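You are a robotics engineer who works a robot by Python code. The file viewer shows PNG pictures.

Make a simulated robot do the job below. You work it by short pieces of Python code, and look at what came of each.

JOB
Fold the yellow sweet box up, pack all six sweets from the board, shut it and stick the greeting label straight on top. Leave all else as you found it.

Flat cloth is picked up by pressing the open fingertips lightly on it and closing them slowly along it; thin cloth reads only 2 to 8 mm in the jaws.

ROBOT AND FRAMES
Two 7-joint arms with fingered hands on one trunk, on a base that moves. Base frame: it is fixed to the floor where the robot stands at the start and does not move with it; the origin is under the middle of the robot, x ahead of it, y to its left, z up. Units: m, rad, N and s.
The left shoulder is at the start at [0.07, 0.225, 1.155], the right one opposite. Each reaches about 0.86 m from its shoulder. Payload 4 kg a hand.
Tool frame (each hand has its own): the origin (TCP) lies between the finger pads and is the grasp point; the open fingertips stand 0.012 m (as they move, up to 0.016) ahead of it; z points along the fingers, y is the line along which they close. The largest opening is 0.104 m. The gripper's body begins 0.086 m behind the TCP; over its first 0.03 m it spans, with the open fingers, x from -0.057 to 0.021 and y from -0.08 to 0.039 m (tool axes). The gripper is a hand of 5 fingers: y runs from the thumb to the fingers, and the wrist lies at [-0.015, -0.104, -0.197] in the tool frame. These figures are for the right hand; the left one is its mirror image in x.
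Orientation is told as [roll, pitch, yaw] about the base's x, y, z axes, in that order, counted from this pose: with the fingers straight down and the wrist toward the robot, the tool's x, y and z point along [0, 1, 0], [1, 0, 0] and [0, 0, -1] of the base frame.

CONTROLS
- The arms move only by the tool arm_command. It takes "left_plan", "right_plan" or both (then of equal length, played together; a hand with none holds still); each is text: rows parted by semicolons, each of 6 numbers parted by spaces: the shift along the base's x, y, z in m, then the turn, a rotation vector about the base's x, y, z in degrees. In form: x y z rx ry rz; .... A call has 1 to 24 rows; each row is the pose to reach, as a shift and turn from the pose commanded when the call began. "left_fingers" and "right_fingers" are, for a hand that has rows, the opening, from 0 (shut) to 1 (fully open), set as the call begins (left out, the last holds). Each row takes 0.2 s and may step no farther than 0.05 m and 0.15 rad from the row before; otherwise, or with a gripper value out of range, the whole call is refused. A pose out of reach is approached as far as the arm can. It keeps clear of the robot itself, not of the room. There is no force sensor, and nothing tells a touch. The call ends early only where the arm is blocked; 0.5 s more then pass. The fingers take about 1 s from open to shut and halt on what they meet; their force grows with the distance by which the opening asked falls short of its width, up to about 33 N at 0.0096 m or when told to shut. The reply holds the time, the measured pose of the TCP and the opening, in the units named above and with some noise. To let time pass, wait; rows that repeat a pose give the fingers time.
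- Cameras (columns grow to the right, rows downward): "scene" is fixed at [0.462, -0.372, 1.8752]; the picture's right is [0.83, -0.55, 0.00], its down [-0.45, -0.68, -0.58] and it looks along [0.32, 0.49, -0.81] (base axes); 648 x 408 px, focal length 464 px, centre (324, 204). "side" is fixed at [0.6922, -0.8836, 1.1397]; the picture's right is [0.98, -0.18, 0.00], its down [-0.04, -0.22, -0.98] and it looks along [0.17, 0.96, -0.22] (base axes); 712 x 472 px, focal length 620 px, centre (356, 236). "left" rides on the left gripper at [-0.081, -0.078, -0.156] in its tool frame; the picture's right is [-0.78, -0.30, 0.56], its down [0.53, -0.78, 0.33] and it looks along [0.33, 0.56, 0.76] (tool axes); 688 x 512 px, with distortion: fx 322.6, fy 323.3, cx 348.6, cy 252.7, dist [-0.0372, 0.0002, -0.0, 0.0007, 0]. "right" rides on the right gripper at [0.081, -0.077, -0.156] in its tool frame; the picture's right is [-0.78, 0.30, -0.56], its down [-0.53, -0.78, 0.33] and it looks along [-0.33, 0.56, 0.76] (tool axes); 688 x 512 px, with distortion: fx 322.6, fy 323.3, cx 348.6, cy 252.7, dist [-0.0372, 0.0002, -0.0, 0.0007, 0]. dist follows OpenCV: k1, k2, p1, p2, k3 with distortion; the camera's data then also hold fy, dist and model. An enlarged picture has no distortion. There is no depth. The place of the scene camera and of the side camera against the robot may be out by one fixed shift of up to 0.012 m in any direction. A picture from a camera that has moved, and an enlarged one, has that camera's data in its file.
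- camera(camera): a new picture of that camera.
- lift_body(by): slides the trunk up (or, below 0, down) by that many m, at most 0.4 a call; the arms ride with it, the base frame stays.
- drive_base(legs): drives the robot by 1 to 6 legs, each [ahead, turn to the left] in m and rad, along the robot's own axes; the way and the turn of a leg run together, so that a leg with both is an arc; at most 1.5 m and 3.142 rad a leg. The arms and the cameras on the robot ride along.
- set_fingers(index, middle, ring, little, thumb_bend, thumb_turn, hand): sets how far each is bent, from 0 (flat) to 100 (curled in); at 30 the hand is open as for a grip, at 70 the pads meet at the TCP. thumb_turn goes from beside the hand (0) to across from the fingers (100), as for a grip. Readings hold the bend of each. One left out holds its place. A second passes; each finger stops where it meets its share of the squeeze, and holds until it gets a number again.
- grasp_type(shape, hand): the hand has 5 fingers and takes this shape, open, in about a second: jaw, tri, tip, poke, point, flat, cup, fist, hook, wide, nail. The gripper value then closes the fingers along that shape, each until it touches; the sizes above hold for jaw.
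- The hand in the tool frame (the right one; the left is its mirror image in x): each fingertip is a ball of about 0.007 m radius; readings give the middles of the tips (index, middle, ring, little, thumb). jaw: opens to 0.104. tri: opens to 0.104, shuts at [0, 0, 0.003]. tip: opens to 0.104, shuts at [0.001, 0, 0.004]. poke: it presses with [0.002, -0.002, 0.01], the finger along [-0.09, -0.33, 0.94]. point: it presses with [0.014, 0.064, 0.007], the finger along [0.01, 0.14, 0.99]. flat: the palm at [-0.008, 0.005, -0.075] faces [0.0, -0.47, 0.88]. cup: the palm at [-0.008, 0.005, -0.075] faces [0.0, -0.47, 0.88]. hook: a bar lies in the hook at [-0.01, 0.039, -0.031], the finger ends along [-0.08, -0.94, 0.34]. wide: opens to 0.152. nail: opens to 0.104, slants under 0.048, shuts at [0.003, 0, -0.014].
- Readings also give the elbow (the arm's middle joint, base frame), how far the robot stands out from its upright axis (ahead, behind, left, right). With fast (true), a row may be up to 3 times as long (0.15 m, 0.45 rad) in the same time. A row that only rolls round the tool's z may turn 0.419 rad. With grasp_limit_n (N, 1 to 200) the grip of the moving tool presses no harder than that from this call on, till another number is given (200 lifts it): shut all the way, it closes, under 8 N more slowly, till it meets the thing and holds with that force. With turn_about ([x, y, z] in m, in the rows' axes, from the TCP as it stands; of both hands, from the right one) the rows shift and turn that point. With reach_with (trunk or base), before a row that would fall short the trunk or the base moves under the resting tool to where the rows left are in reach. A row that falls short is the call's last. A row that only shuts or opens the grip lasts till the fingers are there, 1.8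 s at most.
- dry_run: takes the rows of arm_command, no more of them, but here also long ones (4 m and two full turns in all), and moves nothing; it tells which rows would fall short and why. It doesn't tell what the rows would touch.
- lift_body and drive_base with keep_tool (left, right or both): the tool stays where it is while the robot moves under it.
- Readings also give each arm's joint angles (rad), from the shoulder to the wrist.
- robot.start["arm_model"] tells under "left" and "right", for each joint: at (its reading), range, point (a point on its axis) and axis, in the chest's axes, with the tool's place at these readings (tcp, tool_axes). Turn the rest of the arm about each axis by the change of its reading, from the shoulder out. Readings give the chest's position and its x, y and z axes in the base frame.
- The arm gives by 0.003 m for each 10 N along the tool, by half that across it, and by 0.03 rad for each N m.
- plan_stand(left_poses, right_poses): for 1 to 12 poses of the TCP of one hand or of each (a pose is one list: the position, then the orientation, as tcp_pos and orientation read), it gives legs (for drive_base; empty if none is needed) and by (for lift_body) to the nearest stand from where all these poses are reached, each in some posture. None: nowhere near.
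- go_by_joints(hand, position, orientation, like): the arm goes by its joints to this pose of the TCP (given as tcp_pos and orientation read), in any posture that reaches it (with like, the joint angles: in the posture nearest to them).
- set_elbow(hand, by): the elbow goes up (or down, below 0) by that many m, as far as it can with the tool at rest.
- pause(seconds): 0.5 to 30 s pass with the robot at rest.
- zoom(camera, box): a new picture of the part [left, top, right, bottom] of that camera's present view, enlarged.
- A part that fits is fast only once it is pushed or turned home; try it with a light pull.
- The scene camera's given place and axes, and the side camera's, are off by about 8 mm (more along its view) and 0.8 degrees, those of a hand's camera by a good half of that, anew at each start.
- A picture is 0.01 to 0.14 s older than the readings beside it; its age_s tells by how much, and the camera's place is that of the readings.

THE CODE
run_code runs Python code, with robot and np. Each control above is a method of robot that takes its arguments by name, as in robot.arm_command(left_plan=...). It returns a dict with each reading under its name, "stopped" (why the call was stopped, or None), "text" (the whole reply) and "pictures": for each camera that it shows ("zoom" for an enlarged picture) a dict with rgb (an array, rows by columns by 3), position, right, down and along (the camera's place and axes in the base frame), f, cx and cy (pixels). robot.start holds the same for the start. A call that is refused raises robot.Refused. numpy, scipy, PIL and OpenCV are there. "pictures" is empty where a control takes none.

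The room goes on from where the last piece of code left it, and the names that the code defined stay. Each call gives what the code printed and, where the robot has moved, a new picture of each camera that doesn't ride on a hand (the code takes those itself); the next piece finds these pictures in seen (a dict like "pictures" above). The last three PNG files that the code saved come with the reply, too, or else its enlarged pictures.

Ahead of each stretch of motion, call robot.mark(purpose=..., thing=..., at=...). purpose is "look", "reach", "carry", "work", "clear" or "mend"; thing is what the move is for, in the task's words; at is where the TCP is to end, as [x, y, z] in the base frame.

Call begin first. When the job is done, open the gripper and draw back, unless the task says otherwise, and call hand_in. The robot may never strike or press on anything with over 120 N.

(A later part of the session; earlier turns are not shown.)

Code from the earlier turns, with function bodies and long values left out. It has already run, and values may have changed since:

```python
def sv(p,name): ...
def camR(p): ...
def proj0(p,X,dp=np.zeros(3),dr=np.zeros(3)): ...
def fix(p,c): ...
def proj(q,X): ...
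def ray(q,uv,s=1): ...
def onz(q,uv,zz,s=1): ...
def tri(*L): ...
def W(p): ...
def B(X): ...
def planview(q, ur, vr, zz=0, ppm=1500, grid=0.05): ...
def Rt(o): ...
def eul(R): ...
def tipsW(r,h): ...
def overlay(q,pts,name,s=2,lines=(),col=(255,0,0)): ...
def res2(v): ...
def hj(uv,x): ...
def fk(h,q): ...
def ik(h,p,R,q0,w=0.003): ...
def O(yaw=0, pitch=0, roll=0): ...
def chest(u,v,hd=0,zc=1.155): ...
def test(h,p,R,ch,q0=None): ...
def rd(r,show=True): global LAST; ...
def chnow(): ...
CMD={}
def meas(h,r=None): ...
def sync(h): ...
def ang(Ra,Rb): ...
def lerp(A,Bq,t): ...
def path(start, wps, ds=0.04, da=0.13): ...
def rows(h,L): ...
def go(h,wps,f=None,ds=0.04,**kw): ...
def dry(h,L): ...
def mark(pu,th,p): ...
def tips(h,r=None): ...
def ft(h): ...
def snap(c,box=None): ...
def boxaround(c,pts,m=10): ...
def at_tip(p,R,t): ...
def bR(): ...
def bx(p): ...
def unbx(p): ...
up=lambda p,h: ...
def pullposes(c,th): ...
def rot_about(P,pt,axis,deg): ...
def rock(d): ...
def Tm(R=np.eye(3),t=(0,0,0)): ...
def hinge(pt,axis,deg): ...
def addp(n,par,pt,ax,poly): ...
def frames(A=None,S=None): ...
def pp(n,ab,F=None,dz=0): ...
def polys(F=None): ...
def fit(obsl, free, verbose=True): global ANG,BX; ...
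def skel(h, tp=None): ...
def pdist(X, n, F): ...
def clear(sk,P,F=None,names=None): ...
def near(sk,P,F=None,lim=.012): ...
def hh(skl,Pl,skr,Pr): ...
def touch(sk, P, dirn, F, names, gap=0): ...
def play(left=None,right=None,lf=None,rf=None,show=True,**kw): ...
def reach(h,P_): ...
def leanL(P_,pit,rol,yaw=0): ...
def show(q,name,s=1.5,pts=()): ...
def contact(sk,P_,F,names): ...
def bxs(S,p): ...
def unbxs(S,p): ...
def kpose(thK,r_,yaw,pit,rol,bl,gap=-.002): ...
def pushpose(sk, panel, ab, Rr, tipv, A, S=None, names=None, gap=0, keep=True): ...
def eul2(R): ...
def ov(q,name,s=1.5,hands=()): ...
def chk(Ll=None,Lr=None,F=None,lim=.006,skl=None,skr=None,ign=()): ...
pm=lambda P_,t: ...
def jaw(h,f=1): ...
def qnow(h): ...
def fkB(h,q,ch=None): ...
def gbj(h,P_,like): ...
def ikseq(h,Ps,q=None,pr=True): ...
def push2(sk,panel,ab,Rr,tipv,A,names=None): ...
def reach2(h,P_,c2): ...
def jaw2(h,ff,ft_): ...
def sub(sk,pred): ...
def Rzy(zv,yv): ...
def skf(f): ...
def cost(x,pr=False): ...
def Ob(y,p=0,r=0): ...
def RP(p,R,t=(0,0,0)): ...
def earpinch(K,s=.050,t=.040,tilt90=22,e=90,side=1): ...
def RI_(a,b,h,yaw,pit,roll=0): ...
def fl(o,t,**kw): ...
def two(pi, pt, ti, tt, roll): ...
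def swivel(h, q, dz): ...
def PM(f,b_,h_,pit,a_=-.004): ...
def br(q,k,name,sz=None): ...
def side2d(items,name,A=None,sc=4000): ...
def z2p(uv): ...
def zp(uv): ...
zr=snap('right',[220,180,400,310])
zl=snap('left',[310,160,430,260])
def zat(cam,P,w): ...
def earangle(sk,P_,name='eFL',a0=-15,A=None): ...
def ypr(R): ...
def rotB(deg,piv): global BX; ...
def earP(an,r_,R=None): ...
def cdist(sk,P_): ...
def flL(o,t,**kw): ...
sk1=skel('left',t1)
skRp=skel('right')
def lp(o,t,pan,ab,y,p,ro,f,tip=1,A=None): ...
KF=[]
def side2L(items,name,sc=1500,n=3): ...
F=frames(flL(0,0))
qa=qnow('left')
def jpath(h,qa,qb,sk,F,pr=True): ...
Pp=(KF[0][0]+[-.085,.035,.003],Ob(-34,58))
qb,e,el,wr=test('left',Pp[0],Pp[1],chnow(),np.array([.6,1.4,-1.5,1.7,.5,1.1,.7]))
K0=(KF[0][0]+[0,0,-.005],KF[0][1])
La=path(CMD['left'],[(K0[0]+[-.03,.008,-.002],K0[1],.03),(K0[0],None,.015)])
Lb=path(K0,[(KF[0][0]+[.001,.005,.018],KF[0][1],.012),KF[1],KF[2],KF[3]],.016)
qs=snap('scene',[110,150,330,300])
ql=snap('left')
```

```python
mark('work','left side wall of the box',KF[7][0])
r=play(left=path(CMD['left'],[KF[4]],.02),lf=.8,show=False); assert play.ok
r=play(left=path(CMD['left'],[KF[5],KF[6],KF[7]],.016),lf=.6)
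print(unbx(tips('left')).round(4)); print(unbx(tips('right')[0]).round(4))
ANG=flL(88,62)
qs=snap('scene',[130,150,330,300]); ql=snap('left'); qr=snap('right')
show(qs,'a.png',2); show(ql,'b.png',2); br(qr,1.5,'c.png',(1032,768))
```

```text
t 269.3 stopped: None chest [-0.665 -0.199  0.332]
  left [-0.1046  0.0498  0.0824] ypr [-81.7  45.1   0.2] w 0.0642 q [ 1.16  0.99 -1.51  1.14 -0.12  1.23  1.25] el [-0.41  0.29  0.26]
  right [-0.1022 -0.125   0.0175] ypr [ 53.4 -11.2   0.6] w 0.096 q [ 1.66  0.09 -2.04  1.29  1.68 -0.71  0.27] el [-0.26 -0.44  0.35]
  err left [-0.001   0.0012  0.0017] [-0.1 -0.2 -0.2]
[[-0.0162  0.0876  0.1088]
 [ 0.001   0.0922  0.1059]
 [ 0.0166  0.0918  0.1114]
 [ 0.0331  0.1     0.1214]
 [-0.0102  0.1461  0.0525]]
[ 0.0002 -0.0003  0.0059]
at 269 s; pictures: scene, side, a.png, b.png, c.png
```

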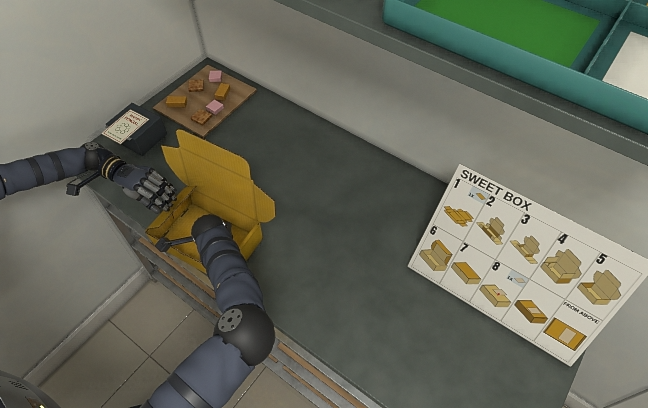

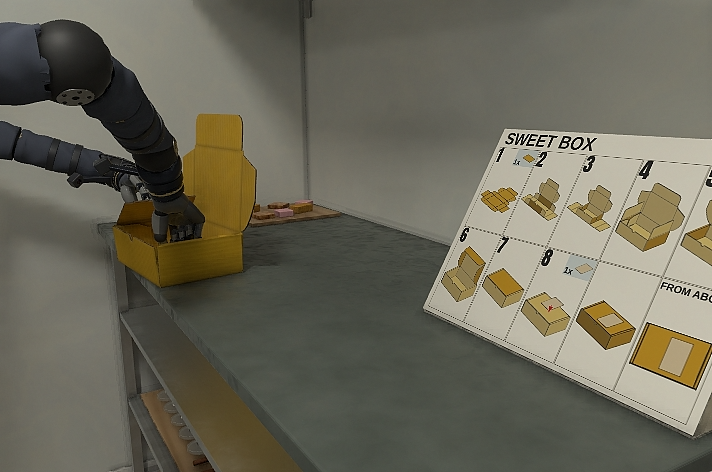

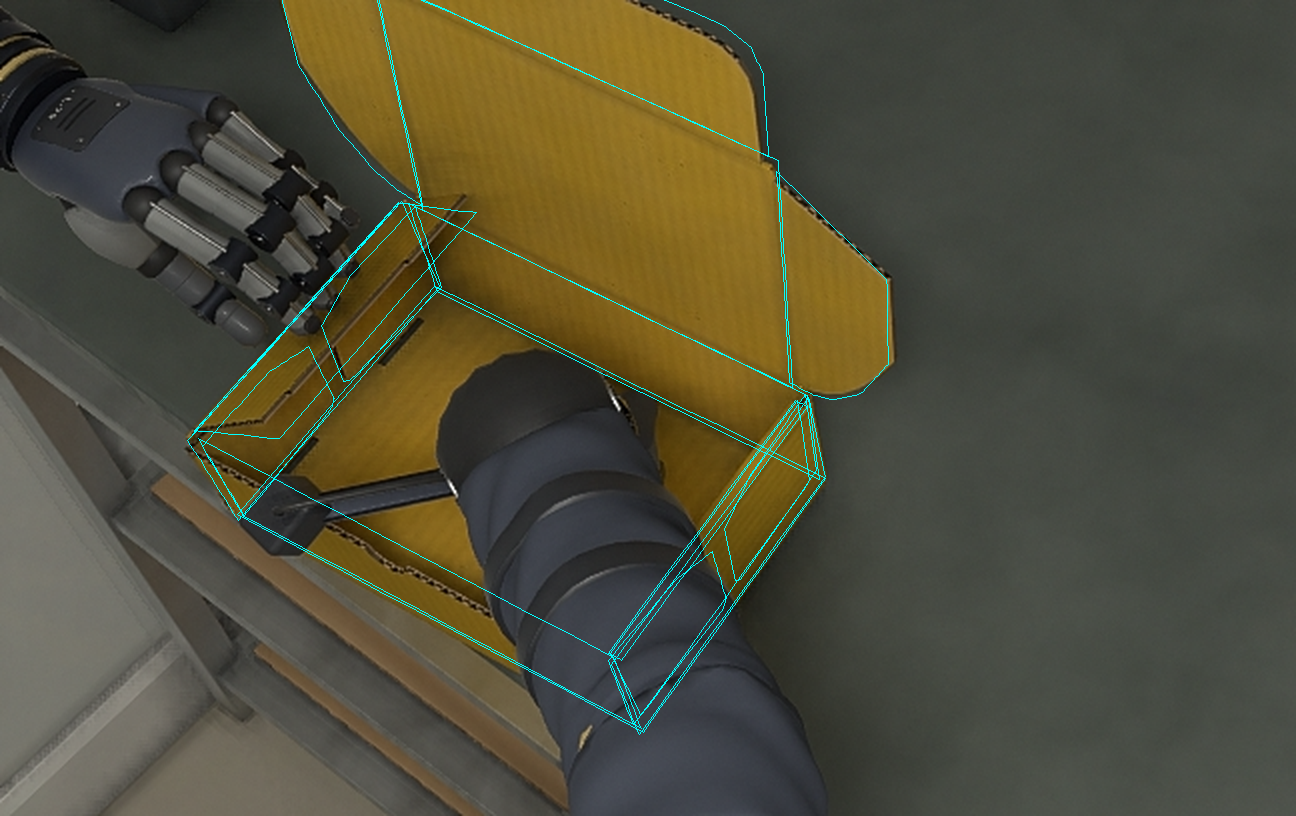

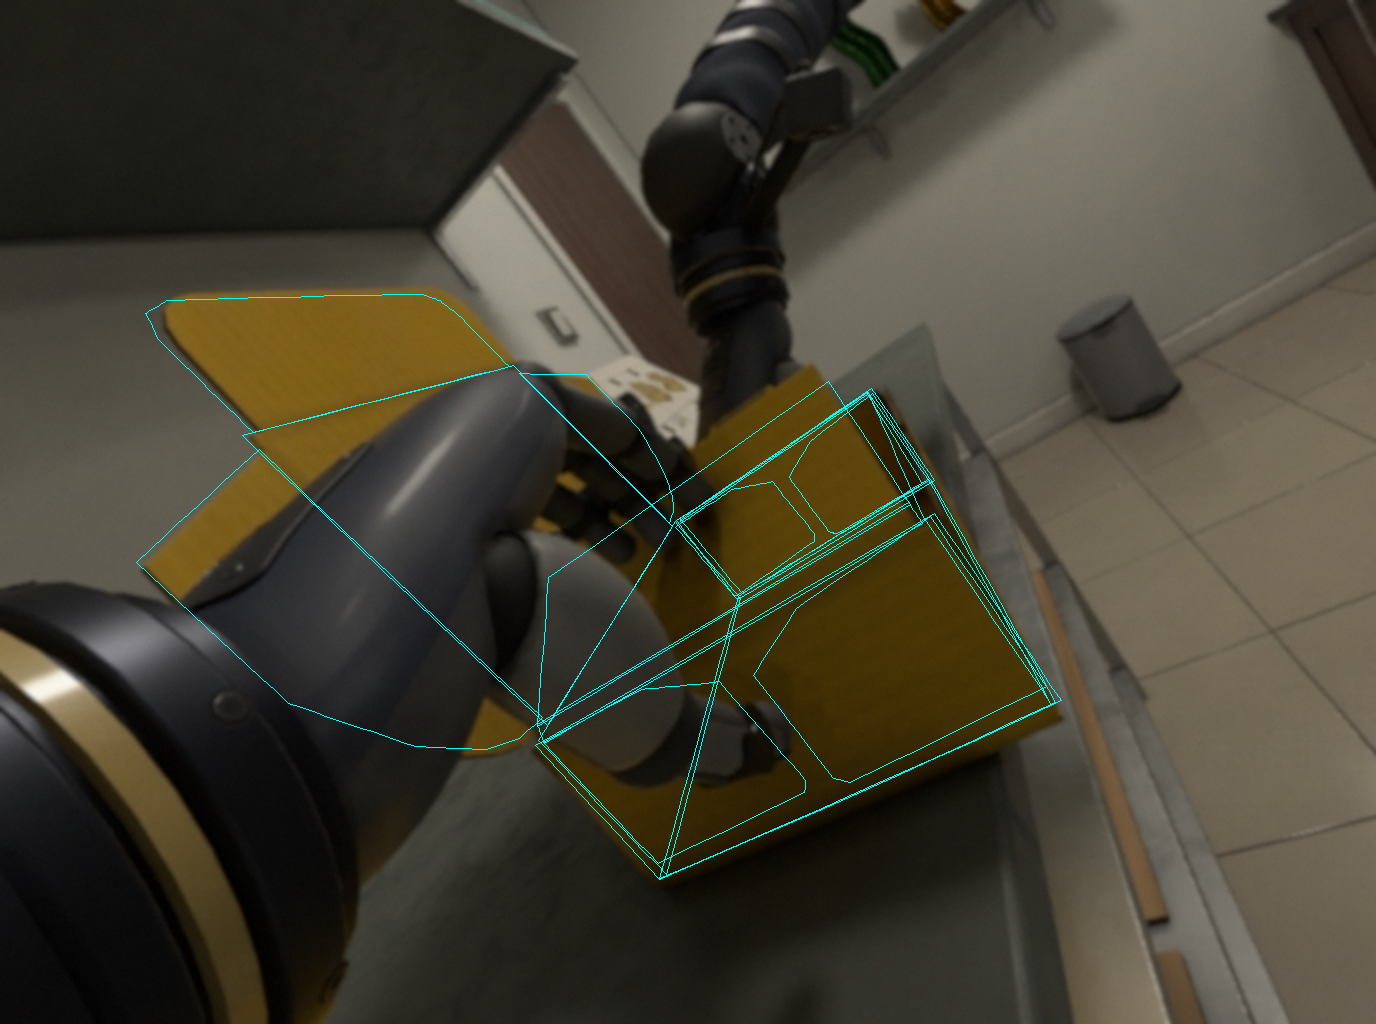

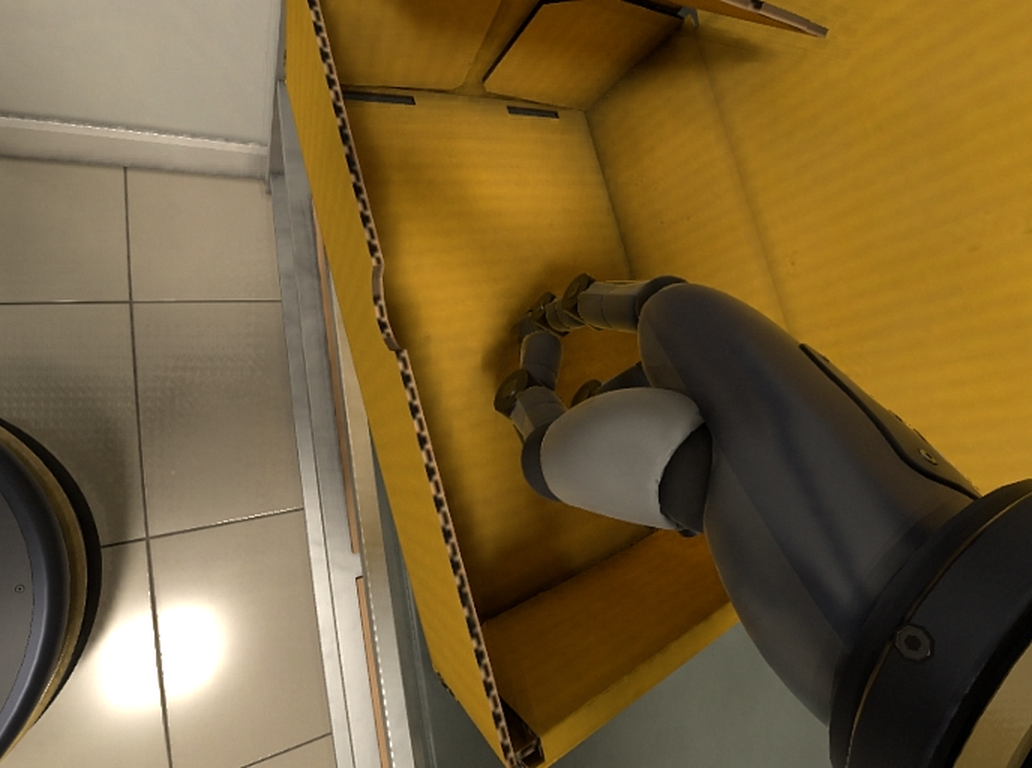

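```python
fit([(ql,2,'oL',(-.0775,.118),(1063,722),-.003),(ql,2,'oL',(.0775,.118),(662,886),-.003),(ql,2,'iL',(-.0702,.264),(814,365),-.003),(qs,2,'iL',(-.0702,.264),(263,421)),(qs,2,'iL',(.0702,.264),(465,194)),(qs,2,'base',(.0405,.1113),(401,341)),
     (qr,1.5,'base',(.0405,.1113),(532,112)),(qs,2,'F',(-.147,.1155),(188,447))],['u','v','th','F','iL'])
ANG['bL']=ANG['iL']=(ANG['bL']+ANG['iL'])/2
def rollP(t,d,hth,a=.003):
    A=flL(90,t); F=frames(A); pi_=unbx(pp('iL',(a,.196+d),F,-.003-.006)); pt=np.array([a-.011,.1195+.0065,hth])
    D=pi_-pt; sp=np.hypot(D[1],D[2]); f=(sp-.015)/.103; pit=np.degrees(np.arctan2(D[2],-D[1]))
    tt=jaw('left',f); P_=RP(pt,Ob(-90,pit),tt[4]); return P_,f,pit,F,skel('left',tt)
RK=[];its=[];q=qnow('left')
for t,d,hth in [(90,.040,.030),(115,.043,.026),(140,.047,.021),(160,.051,.018),(180,.054,.017)]:
    P_,f,pit,F,sk=rollP(t,d,hth); q,e,el,wr=test('left',P_[0],P_[1],chnow(),q); RK.append((P_,f)); its.append((sk,P_,F))
    print(t,round(f,2),round(pit),unbx(P_[0]).round(3),near(sk,P_,F,.008),hh(sk,P_,skRp,meas('right')),q.round(2),round(e,4))
side2L(its,'a.png')
dry('left',path(CMD['left'],[k[0] for k in RK],.015))
```

```text
{'u': np.float64(-77.9), 'v': np.float64(-66.9), 'th': np.float64(7.5), 'F': np.float64(84.6), 'iL': np.float64(22.9)} res mm [2.6 2.7 2.  0.7 2.1 1.  2.  1. ]
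90 0.57 45 [-0.008  0.104  0.061] {'eFL': (0.0022, 'th2'), 'oL': (-0.0013, 'th2'), 'iL': (-0.0017, 'mid3')} (0.06, 'mid3', 'idx1') [ 1.13  0.93 -1.52  1.09 -0.12  1.24  1.22] 0.0
115 0.5 33 [-0.008  0.101  0.05 ] {'eFL': (0.0022, 'th2'), 'oL': (-0.0013, 'th2'), 'iL': (-0.0014, 'mid3')} (0.051, 'mid3', 'idx1') [ 1.24  0.95 -1.61  1.19 -0.29  1.11  1.35] 0.0
140 0.38 22 [-0.008  0.103  0.037] {'eFL': (0.0022, 'th2'), 'oL': (-0.0013, 'th2'), 'iL': (-0.0011, 'mid3')} (0.05, 'mid2', 'idx1') [ 1.35  0.95 -1.71  1.26 -0.47  1.01  1.49] 0.0
160 0.24 11 [-0.008  0.107  0.028] {'eFL': (0.0022, 'th2'), 'oL': (-0.0013, 'th2'), 'iL': (-0.001, 'mid3')} (0.053, 'mid1', 'idx1') [ 1.46  0.92 -1.82  1.32 -0.64  0.95  1.66] 0.0
180 0.07 -3 [-0.008  0.114  0.02 ] {'base': (0.0079, 'mid3'), 'eFL': (0.002, 'idx3'), 'eKL': (0.0022, 'mid3'), 'oL': (-0.0013, 'th2'), 'bL': (-0.0003, 'th1'), 'iL': (-0.001, 'mid3')} (0.055, 'mid1', 'idx2') [ 1.59  0.86 -1.96  1.37 -0.86  0.92  1.89] 0.0
dry left 10 every row is in reach
at 269 s; pictures: scene, side, a.png
```

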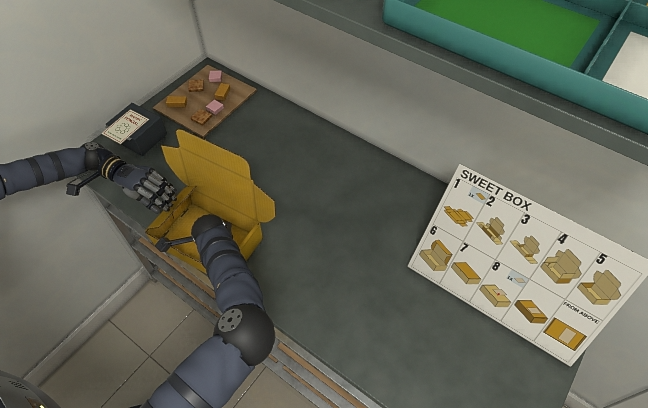

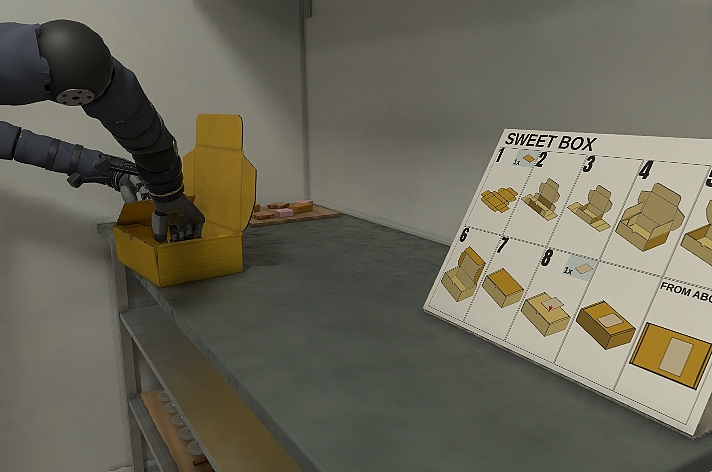

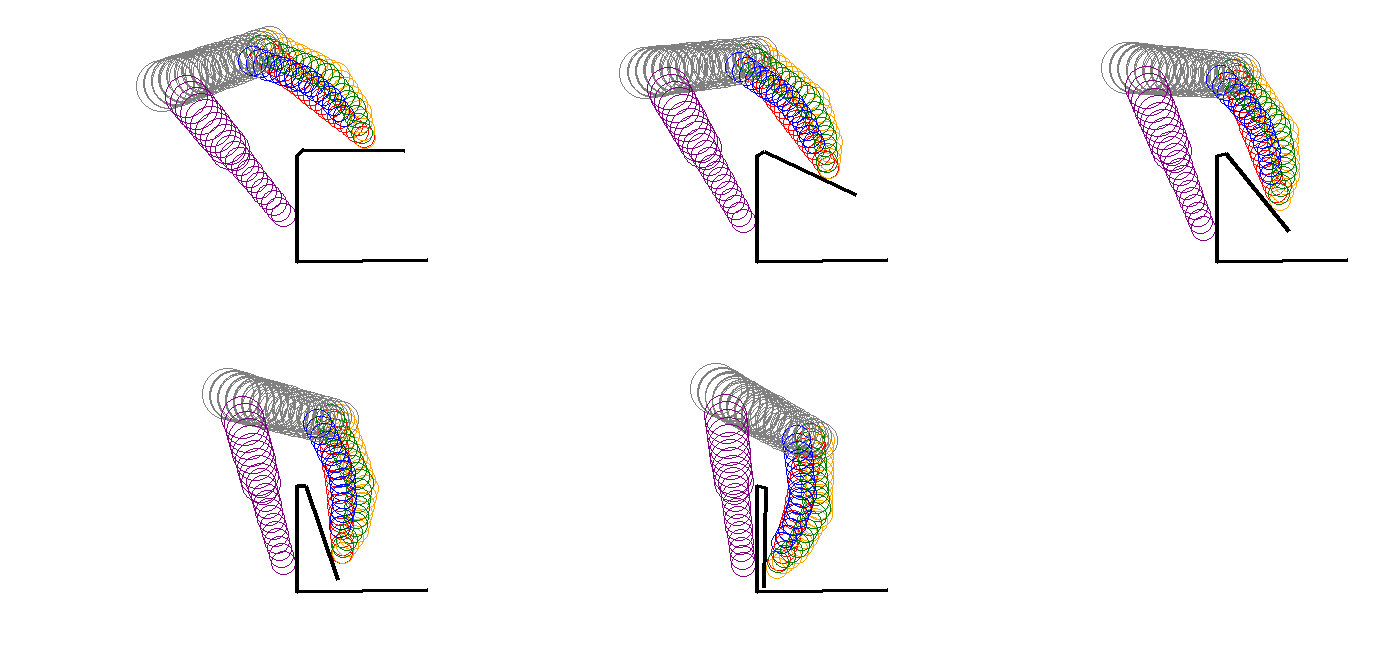

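```python
Pfin=RP([-.008,.1147,.020],Ob(-90,0))
mark('work','left inner wall of the box',Pfin[0])
r=play(left=path(CMD['left'],[RK[0][0],RK[1][0]],.014),lf=.52,show=False); assert play.ok
print(unbx(tips('left'))[[1,4]].round(4))
r=play(left=path(CMD['left'],[RK[2][0]],.014),lf=.37,show=False,grasp_limit_n=10); assert play.ok
print(unbx(tips('left'))[[1,4]].round(4))
r=play(left=path(CMD['left'],[RK[3][0]],.014),lf=.22); assert play.ok
print(unbx(tips('left')).round(4)); print(unbx(tips('right')[0]).round(4))
ANG=flL(90,160)
qs=snap('scene',[130,150,330,300]); ql=snap('left'); qr=snap('right')
br(qs,1.3,'a.png',(1296,816)); show(ql,'b.png',2); br(qr,1.5,'c.png',(1376,1024))
```

```text
[[ 0.0029  0.0685  0.0668]
 [-0.0081  0.1279  0.0297]]
[[ 0.0013  0.0683  0.0475]
 [-0.008   0.1247  0.0257]]
t 272.7 stopped: None chest [-0.665 -0.199  0.332]
  left [-0.1007  0.0379  0.0297] ypr [-82.7  11.5   0. ] w 0.0376 q [ 1.45  0.93 -1.8   1.32 -0.65  0.96  1.66] el [-0.38  0.27  0.3 ]
  right [-0.1017 -0.1257  0.0176] ypr [ 53.5 -11.1   0.7] w 0.0 q [ 1.66  0.09 -2.04  1.29  1.68 -0.71  0.27] el [-0.26 -0.44  0.35]
  err left [-0.0008 -0.0003  0.0021] [-0.2 -0.  -0.2]
[[-0.0157  0.0789  0.0313]
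 [ 0.0017  0.0776  0.0311]
 [ 0.0181  0.0773  0.0358]
 [ 0.0336  0.0827  0.0467]
 [-0.0079  0.1265  0.0233]]
[ 0.001  -0.0006  0.0045]
at 274 s; pictures: scene, side, a.png, b.png, c.png
```

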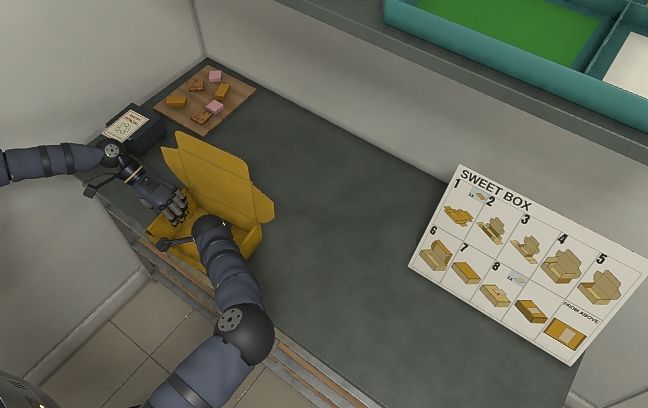

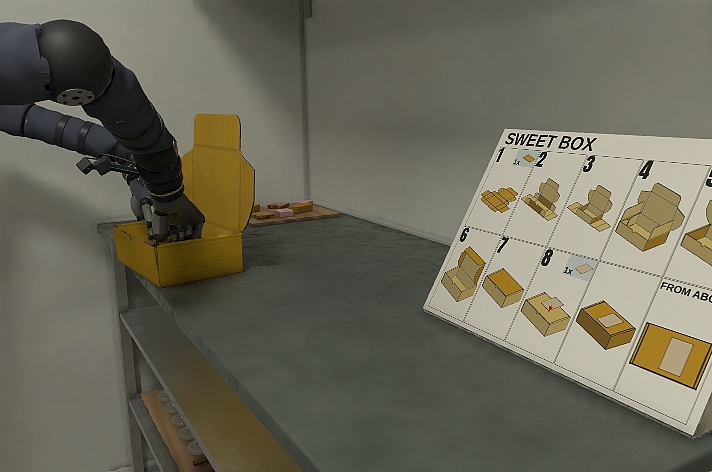

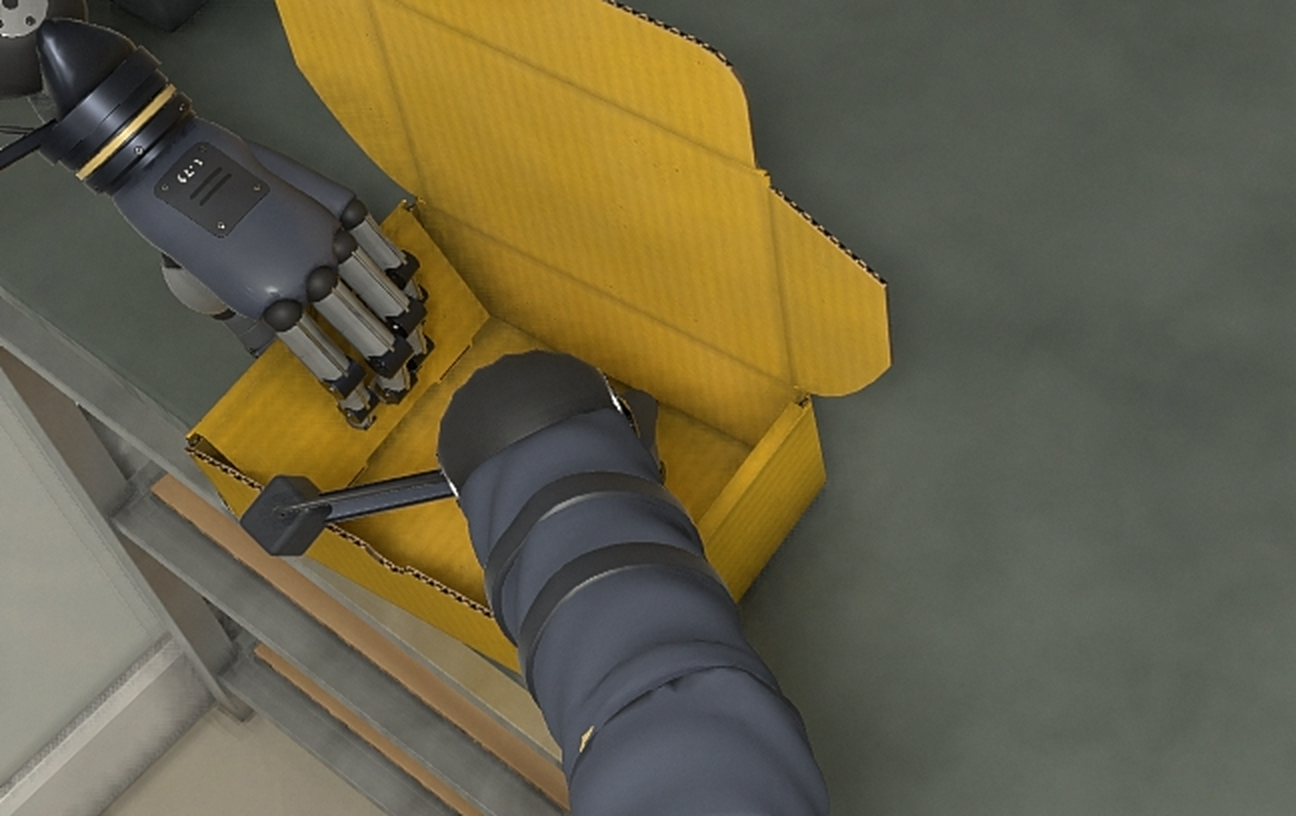

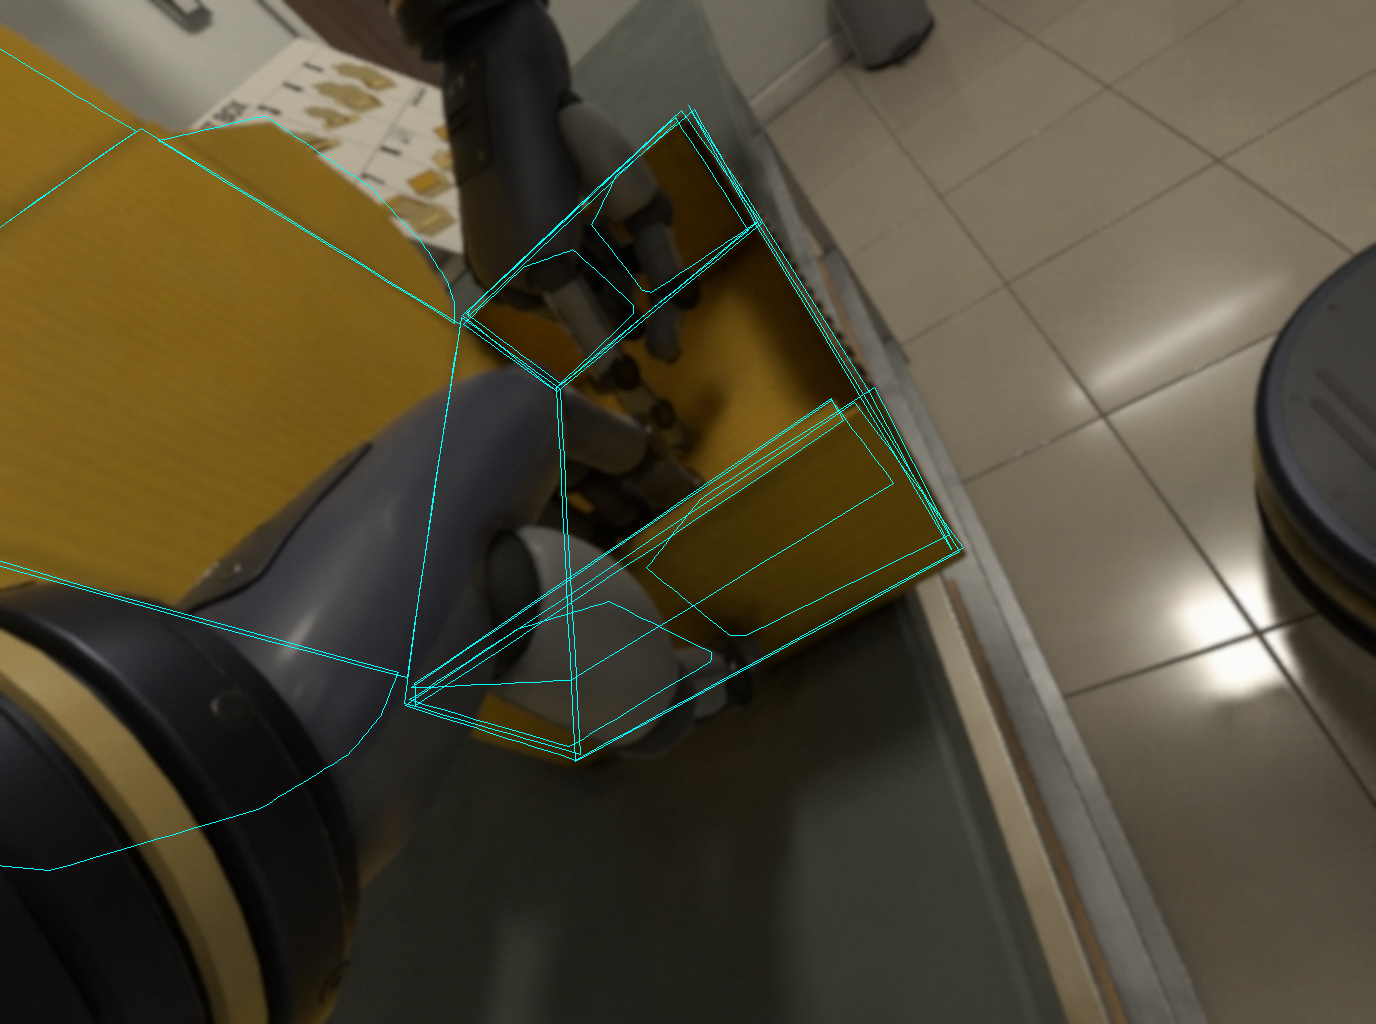

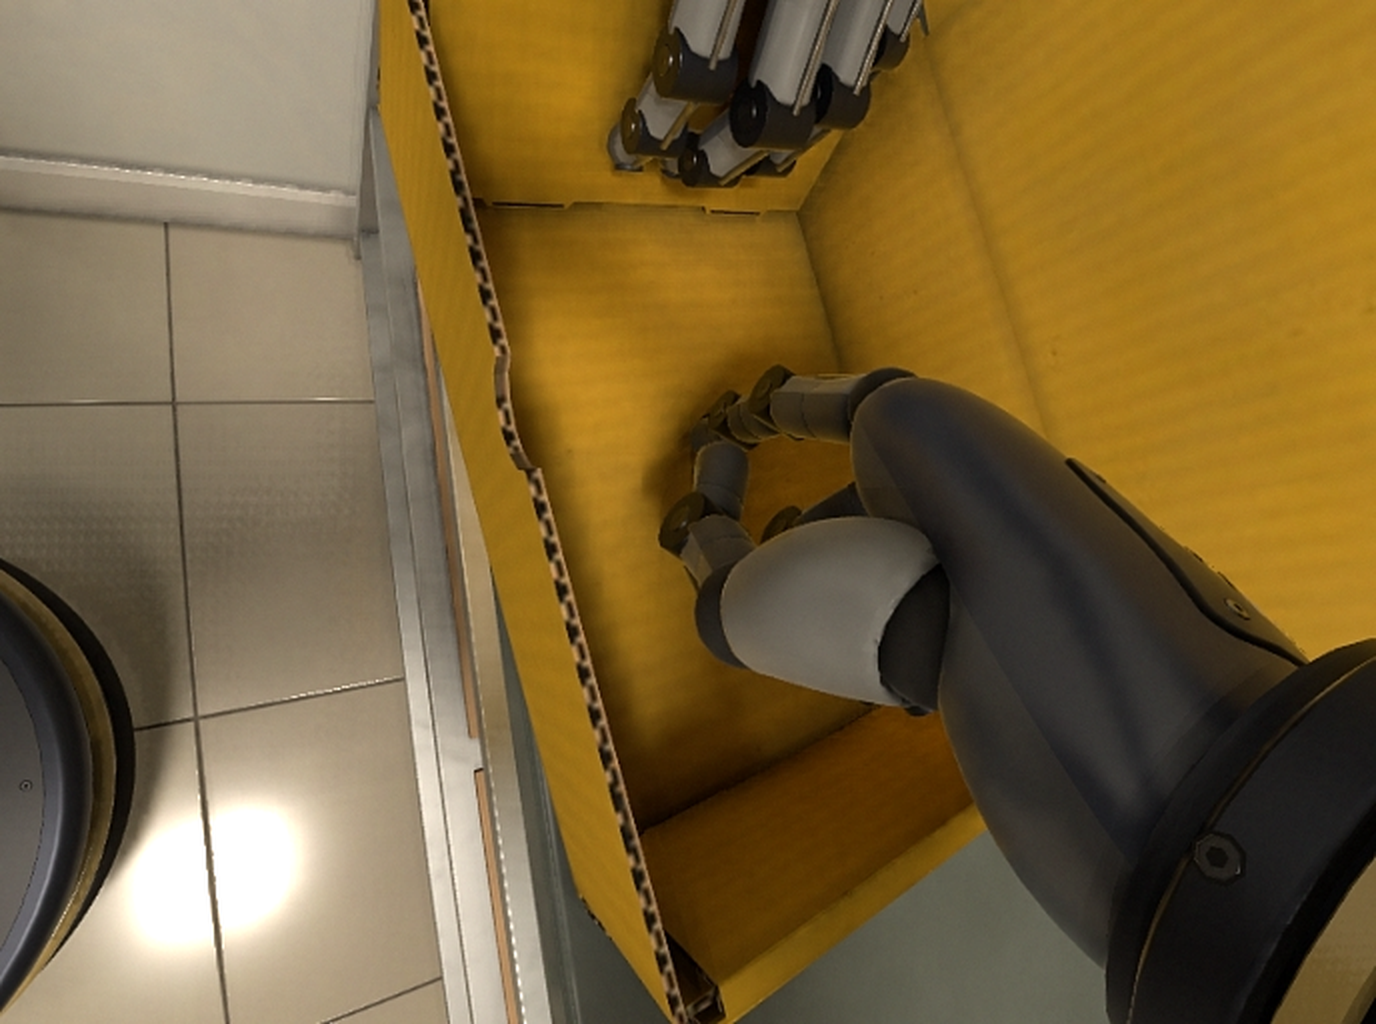

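```python
Pfin=RP([-.008,.1147,.017],Ob(-90,2))
Lp=path(CMD['left'],[Pfin],.005); Lp+=[Pfin]*2
r=play(left=Lp,lf=0,grasp_limit_n=14)
print(unbx(tips('left')).round(4)); ANG=flL(90,180)
zr=zat('right',bx([0,.108,.005]),220); zl=zat('left',bx([-.06,.114,.05]),160); qs=zat('scene',bx([0,.10,.04]),90)
br(zr,1.7,'a.png',(1376,1020)); br(zl,2.6,'b.png',(1376,1020)); br(qs,1.4,'c.png',(1296,816))
```

```text
t 275.3 stopped: None chest [-0.665 -0.2    0.33 ]
  left [-0.0997  0.0414  0.026 ] ypr [-82.4   2.8   0.6] w 0.027 q [ 1.57  0.89 -1.94  1.37 -0.76  0.91  1.79] el [-0.37  0.27  0.32]
  right [-0.1036 -0.127   0.0165] ypr [ 53.3 -11.3   0.6] w 0.0 q [ 1.66  0.09 -2.04  1.29  1.68 -0.72  0.27] el [-0.27 -0.44  0.35]
  err left [ 0.0011 -0.0044  0.009 ] [-0.7 -0.7  0.2]
[[-0.0131  0.0887  0.024 ]
 [ 0.0036  0.0893  0.0239]
 [ 0.0202  0.0891  0.0278]
 [ 0.0351  0.0921  0.0396]
 [-0.009   0.1226  0.0241]]
Traceback (most recent call last):
  File "code187", line 5, in <module>
    zr=zat('right',bx([0,.108,.005]),220); zl=zat('left',bx([-.06,.114,.05]),160); qs=zat('scene',bx([0,.10,.04]),90)
  File "code162", line 4, in zat
    return snap(cam,[int(p[0]-w/2),int(p[1]-hh_/2),int(p[0]+w/2),int(p[1]+hh_/2)])
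  File "code19", line 5, in snap
    return fix(robot.zoom(camera=c,box=box)['pictures']['zoom'] if box is not None else robot.camera(camera=c)['pictures'][c],c)
               ~~~~~~~~~~^^^^^^^^^^^^^^^^^^
Refused: -18 is not a number from 0 to 512
at 275 s; pictures: scene, side
```

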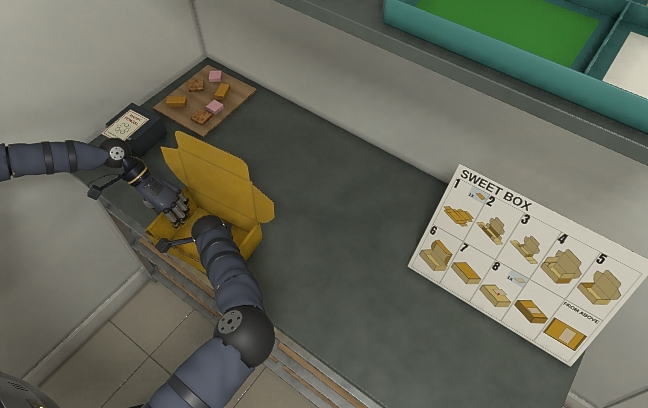

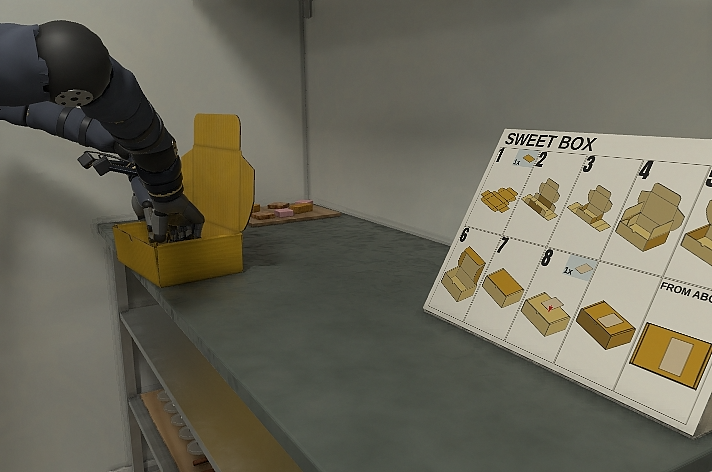

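```python
def zat(cam,P,w):
    q=snap(cam); p=proj(q,W(P))[0]; H,Wd=q['rgb'].shape[:2]; hh_=w*H/Wd
    x=int(np.clip(p[0]-w/2,0,Wd-w)); y=int(np.clip(p[1]-hh_/2,0,H-hh_-1))
    return snap(cam,[x,y,x+int(w),y+int(hh_)])
zr=zat('right',bx([0,.108,.005]),220); zl=zat('left',bx([-.06,.114,.05]),160); qs=zat('scene',bx([0,.10,.04]),90)
br(zr,1.7,'a.png',(1376,1020)); br(zl,2.6,'b.png',(1376,1020)); br(qs,1.4,'c.png',(1296,816))
```

```text
at 275 s; pictures: a.png, b.png, c.png
```

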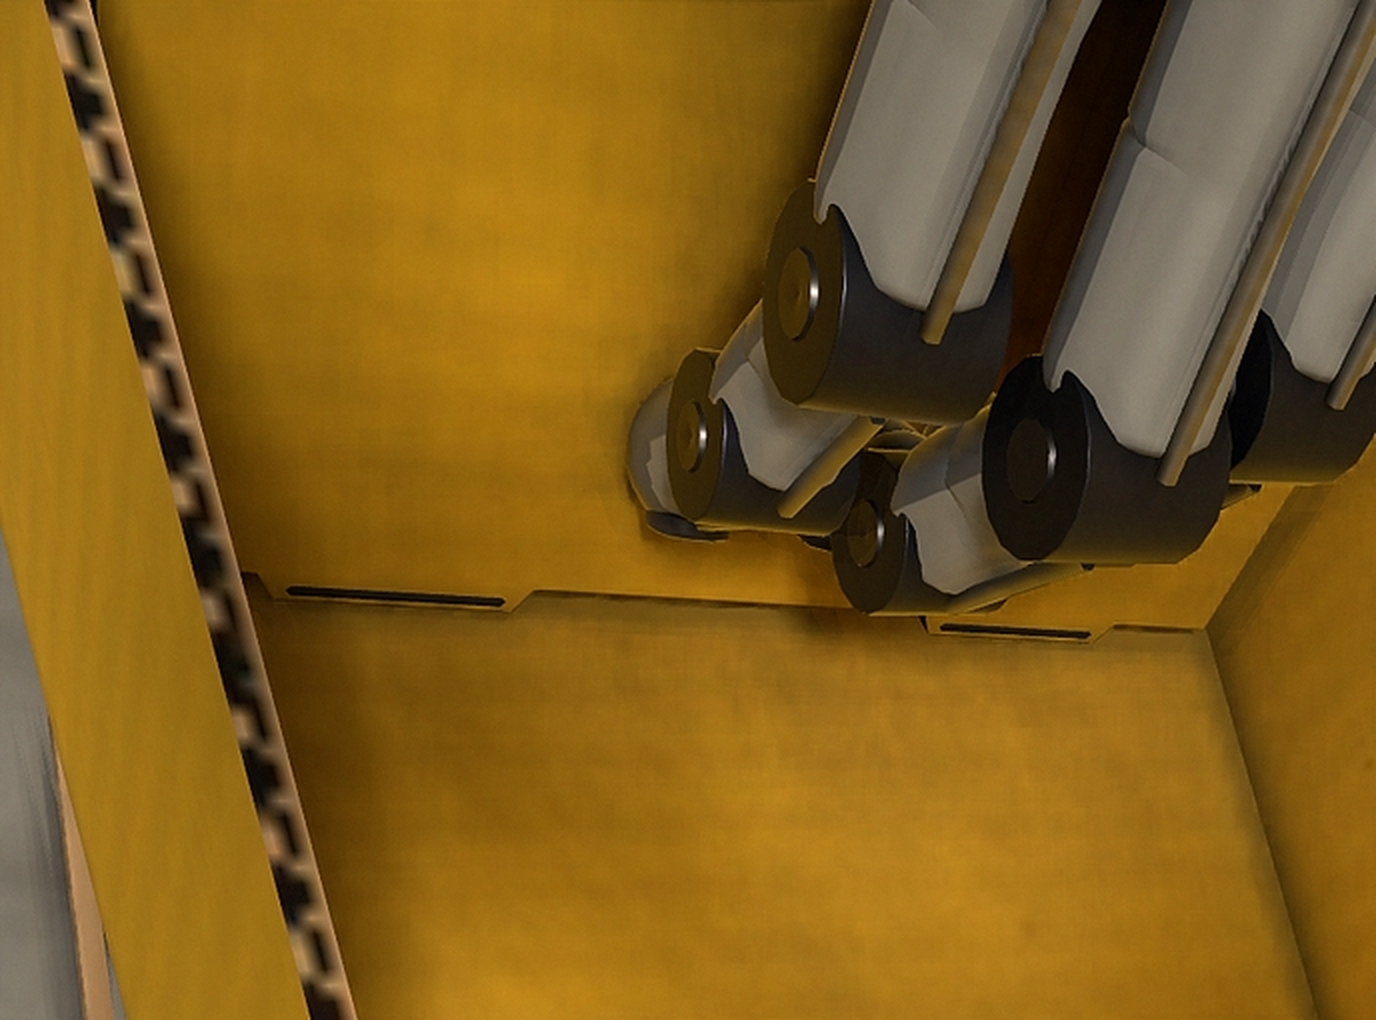

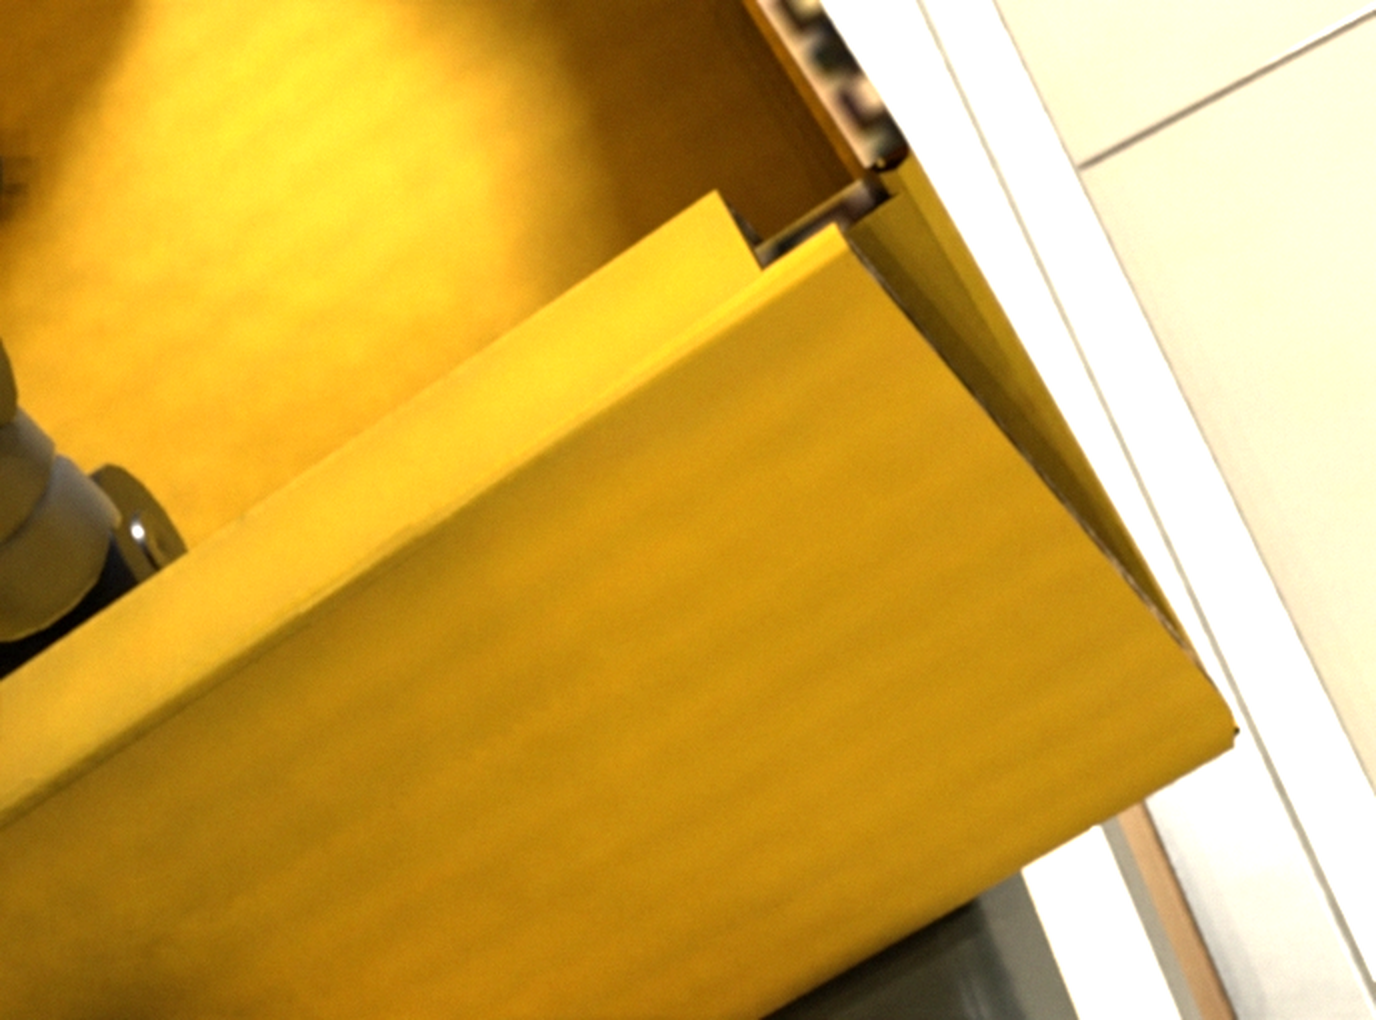

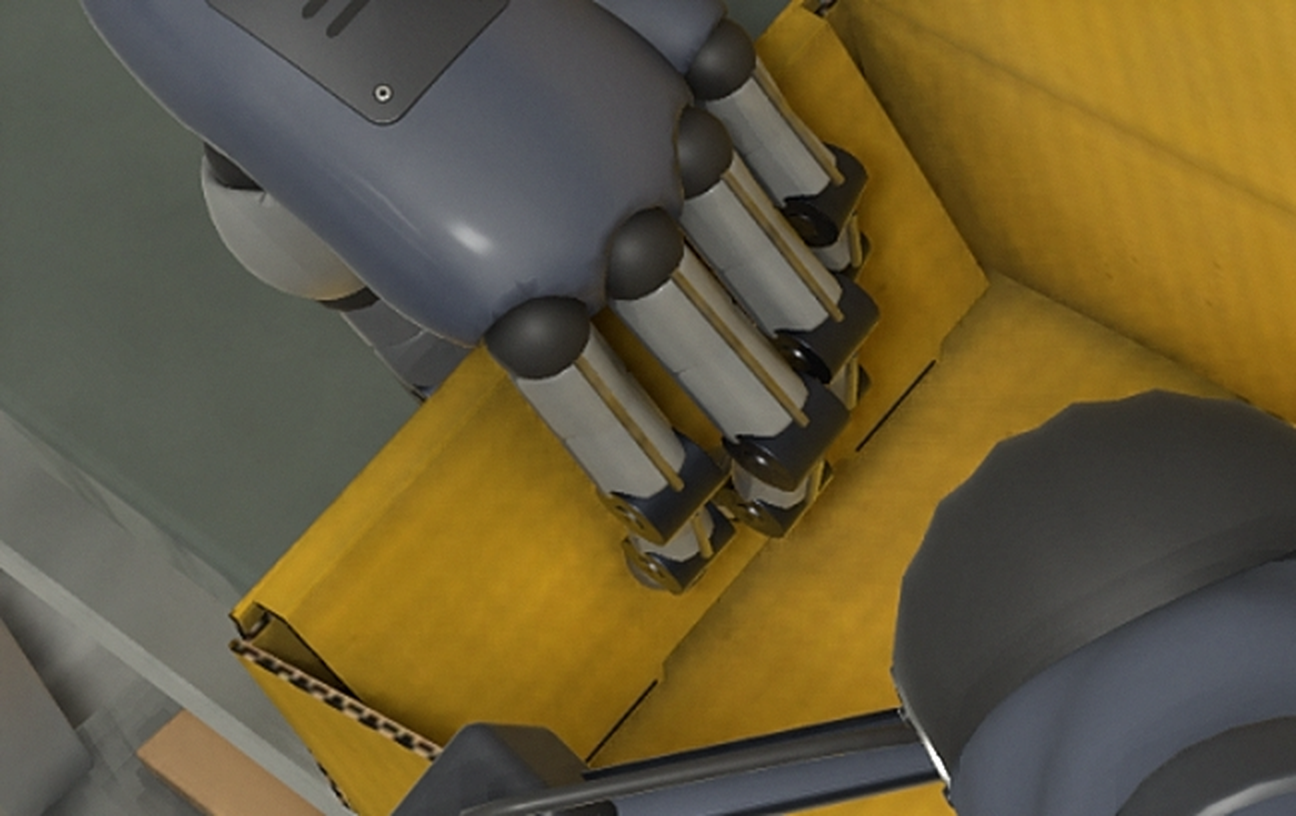

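```python
r=play(left=[CMD['left']]*5,lf=0,grasp_limit_n=200)
print(unbx(tips('left')).round(4))
zr=zat('right',bx([0,.108,.005]),220); zl=zat('left',bx([-.06,.114,.05]),160); qs=zat('scene',bx([0,.10,.04]),90)
br(zr,1.7,'a.png',(1376,1020)); br(zl,2.2,'b.png',(1376,1020)); br(qs,1.4,'c.png',(1296,816))
```

```text
t 276.5 stopped: None chest [-0.665 -0.2    0.33 ]
  left [-0.1015  0.0447  0.025 ] ypr [-82.5   2.7   0.5] w 0.0227 q [ 1.57  0.89 -1.94  1.36 -0.76  0.92  1.79] el [-0.37  0.27  0.33]
  right [-0.1029 -0.1261  0.0169] ypr [ 53.4 -11.2   0.5] w 0.0 q [ 1.66  0.09 -2.04  1.29  1.68 -0.72  0.27] el [-0.26 -0.44  0.35]
  err left [-0.0007 -0.0011  0.008 ] [-0.6 -0.6  0. ]
[[-0.0134  0.0949  0.0222]
 [ 0.0024  0.0943  0.0236]
 [ 0.0195  0.0961  0.027 ]
 [ 0.0337  0.0954  0.0385]
 [-0.0094  0.1245  0.0237]]
at 278 s; pictures: scene, side, a.png, b.png, c.png
```

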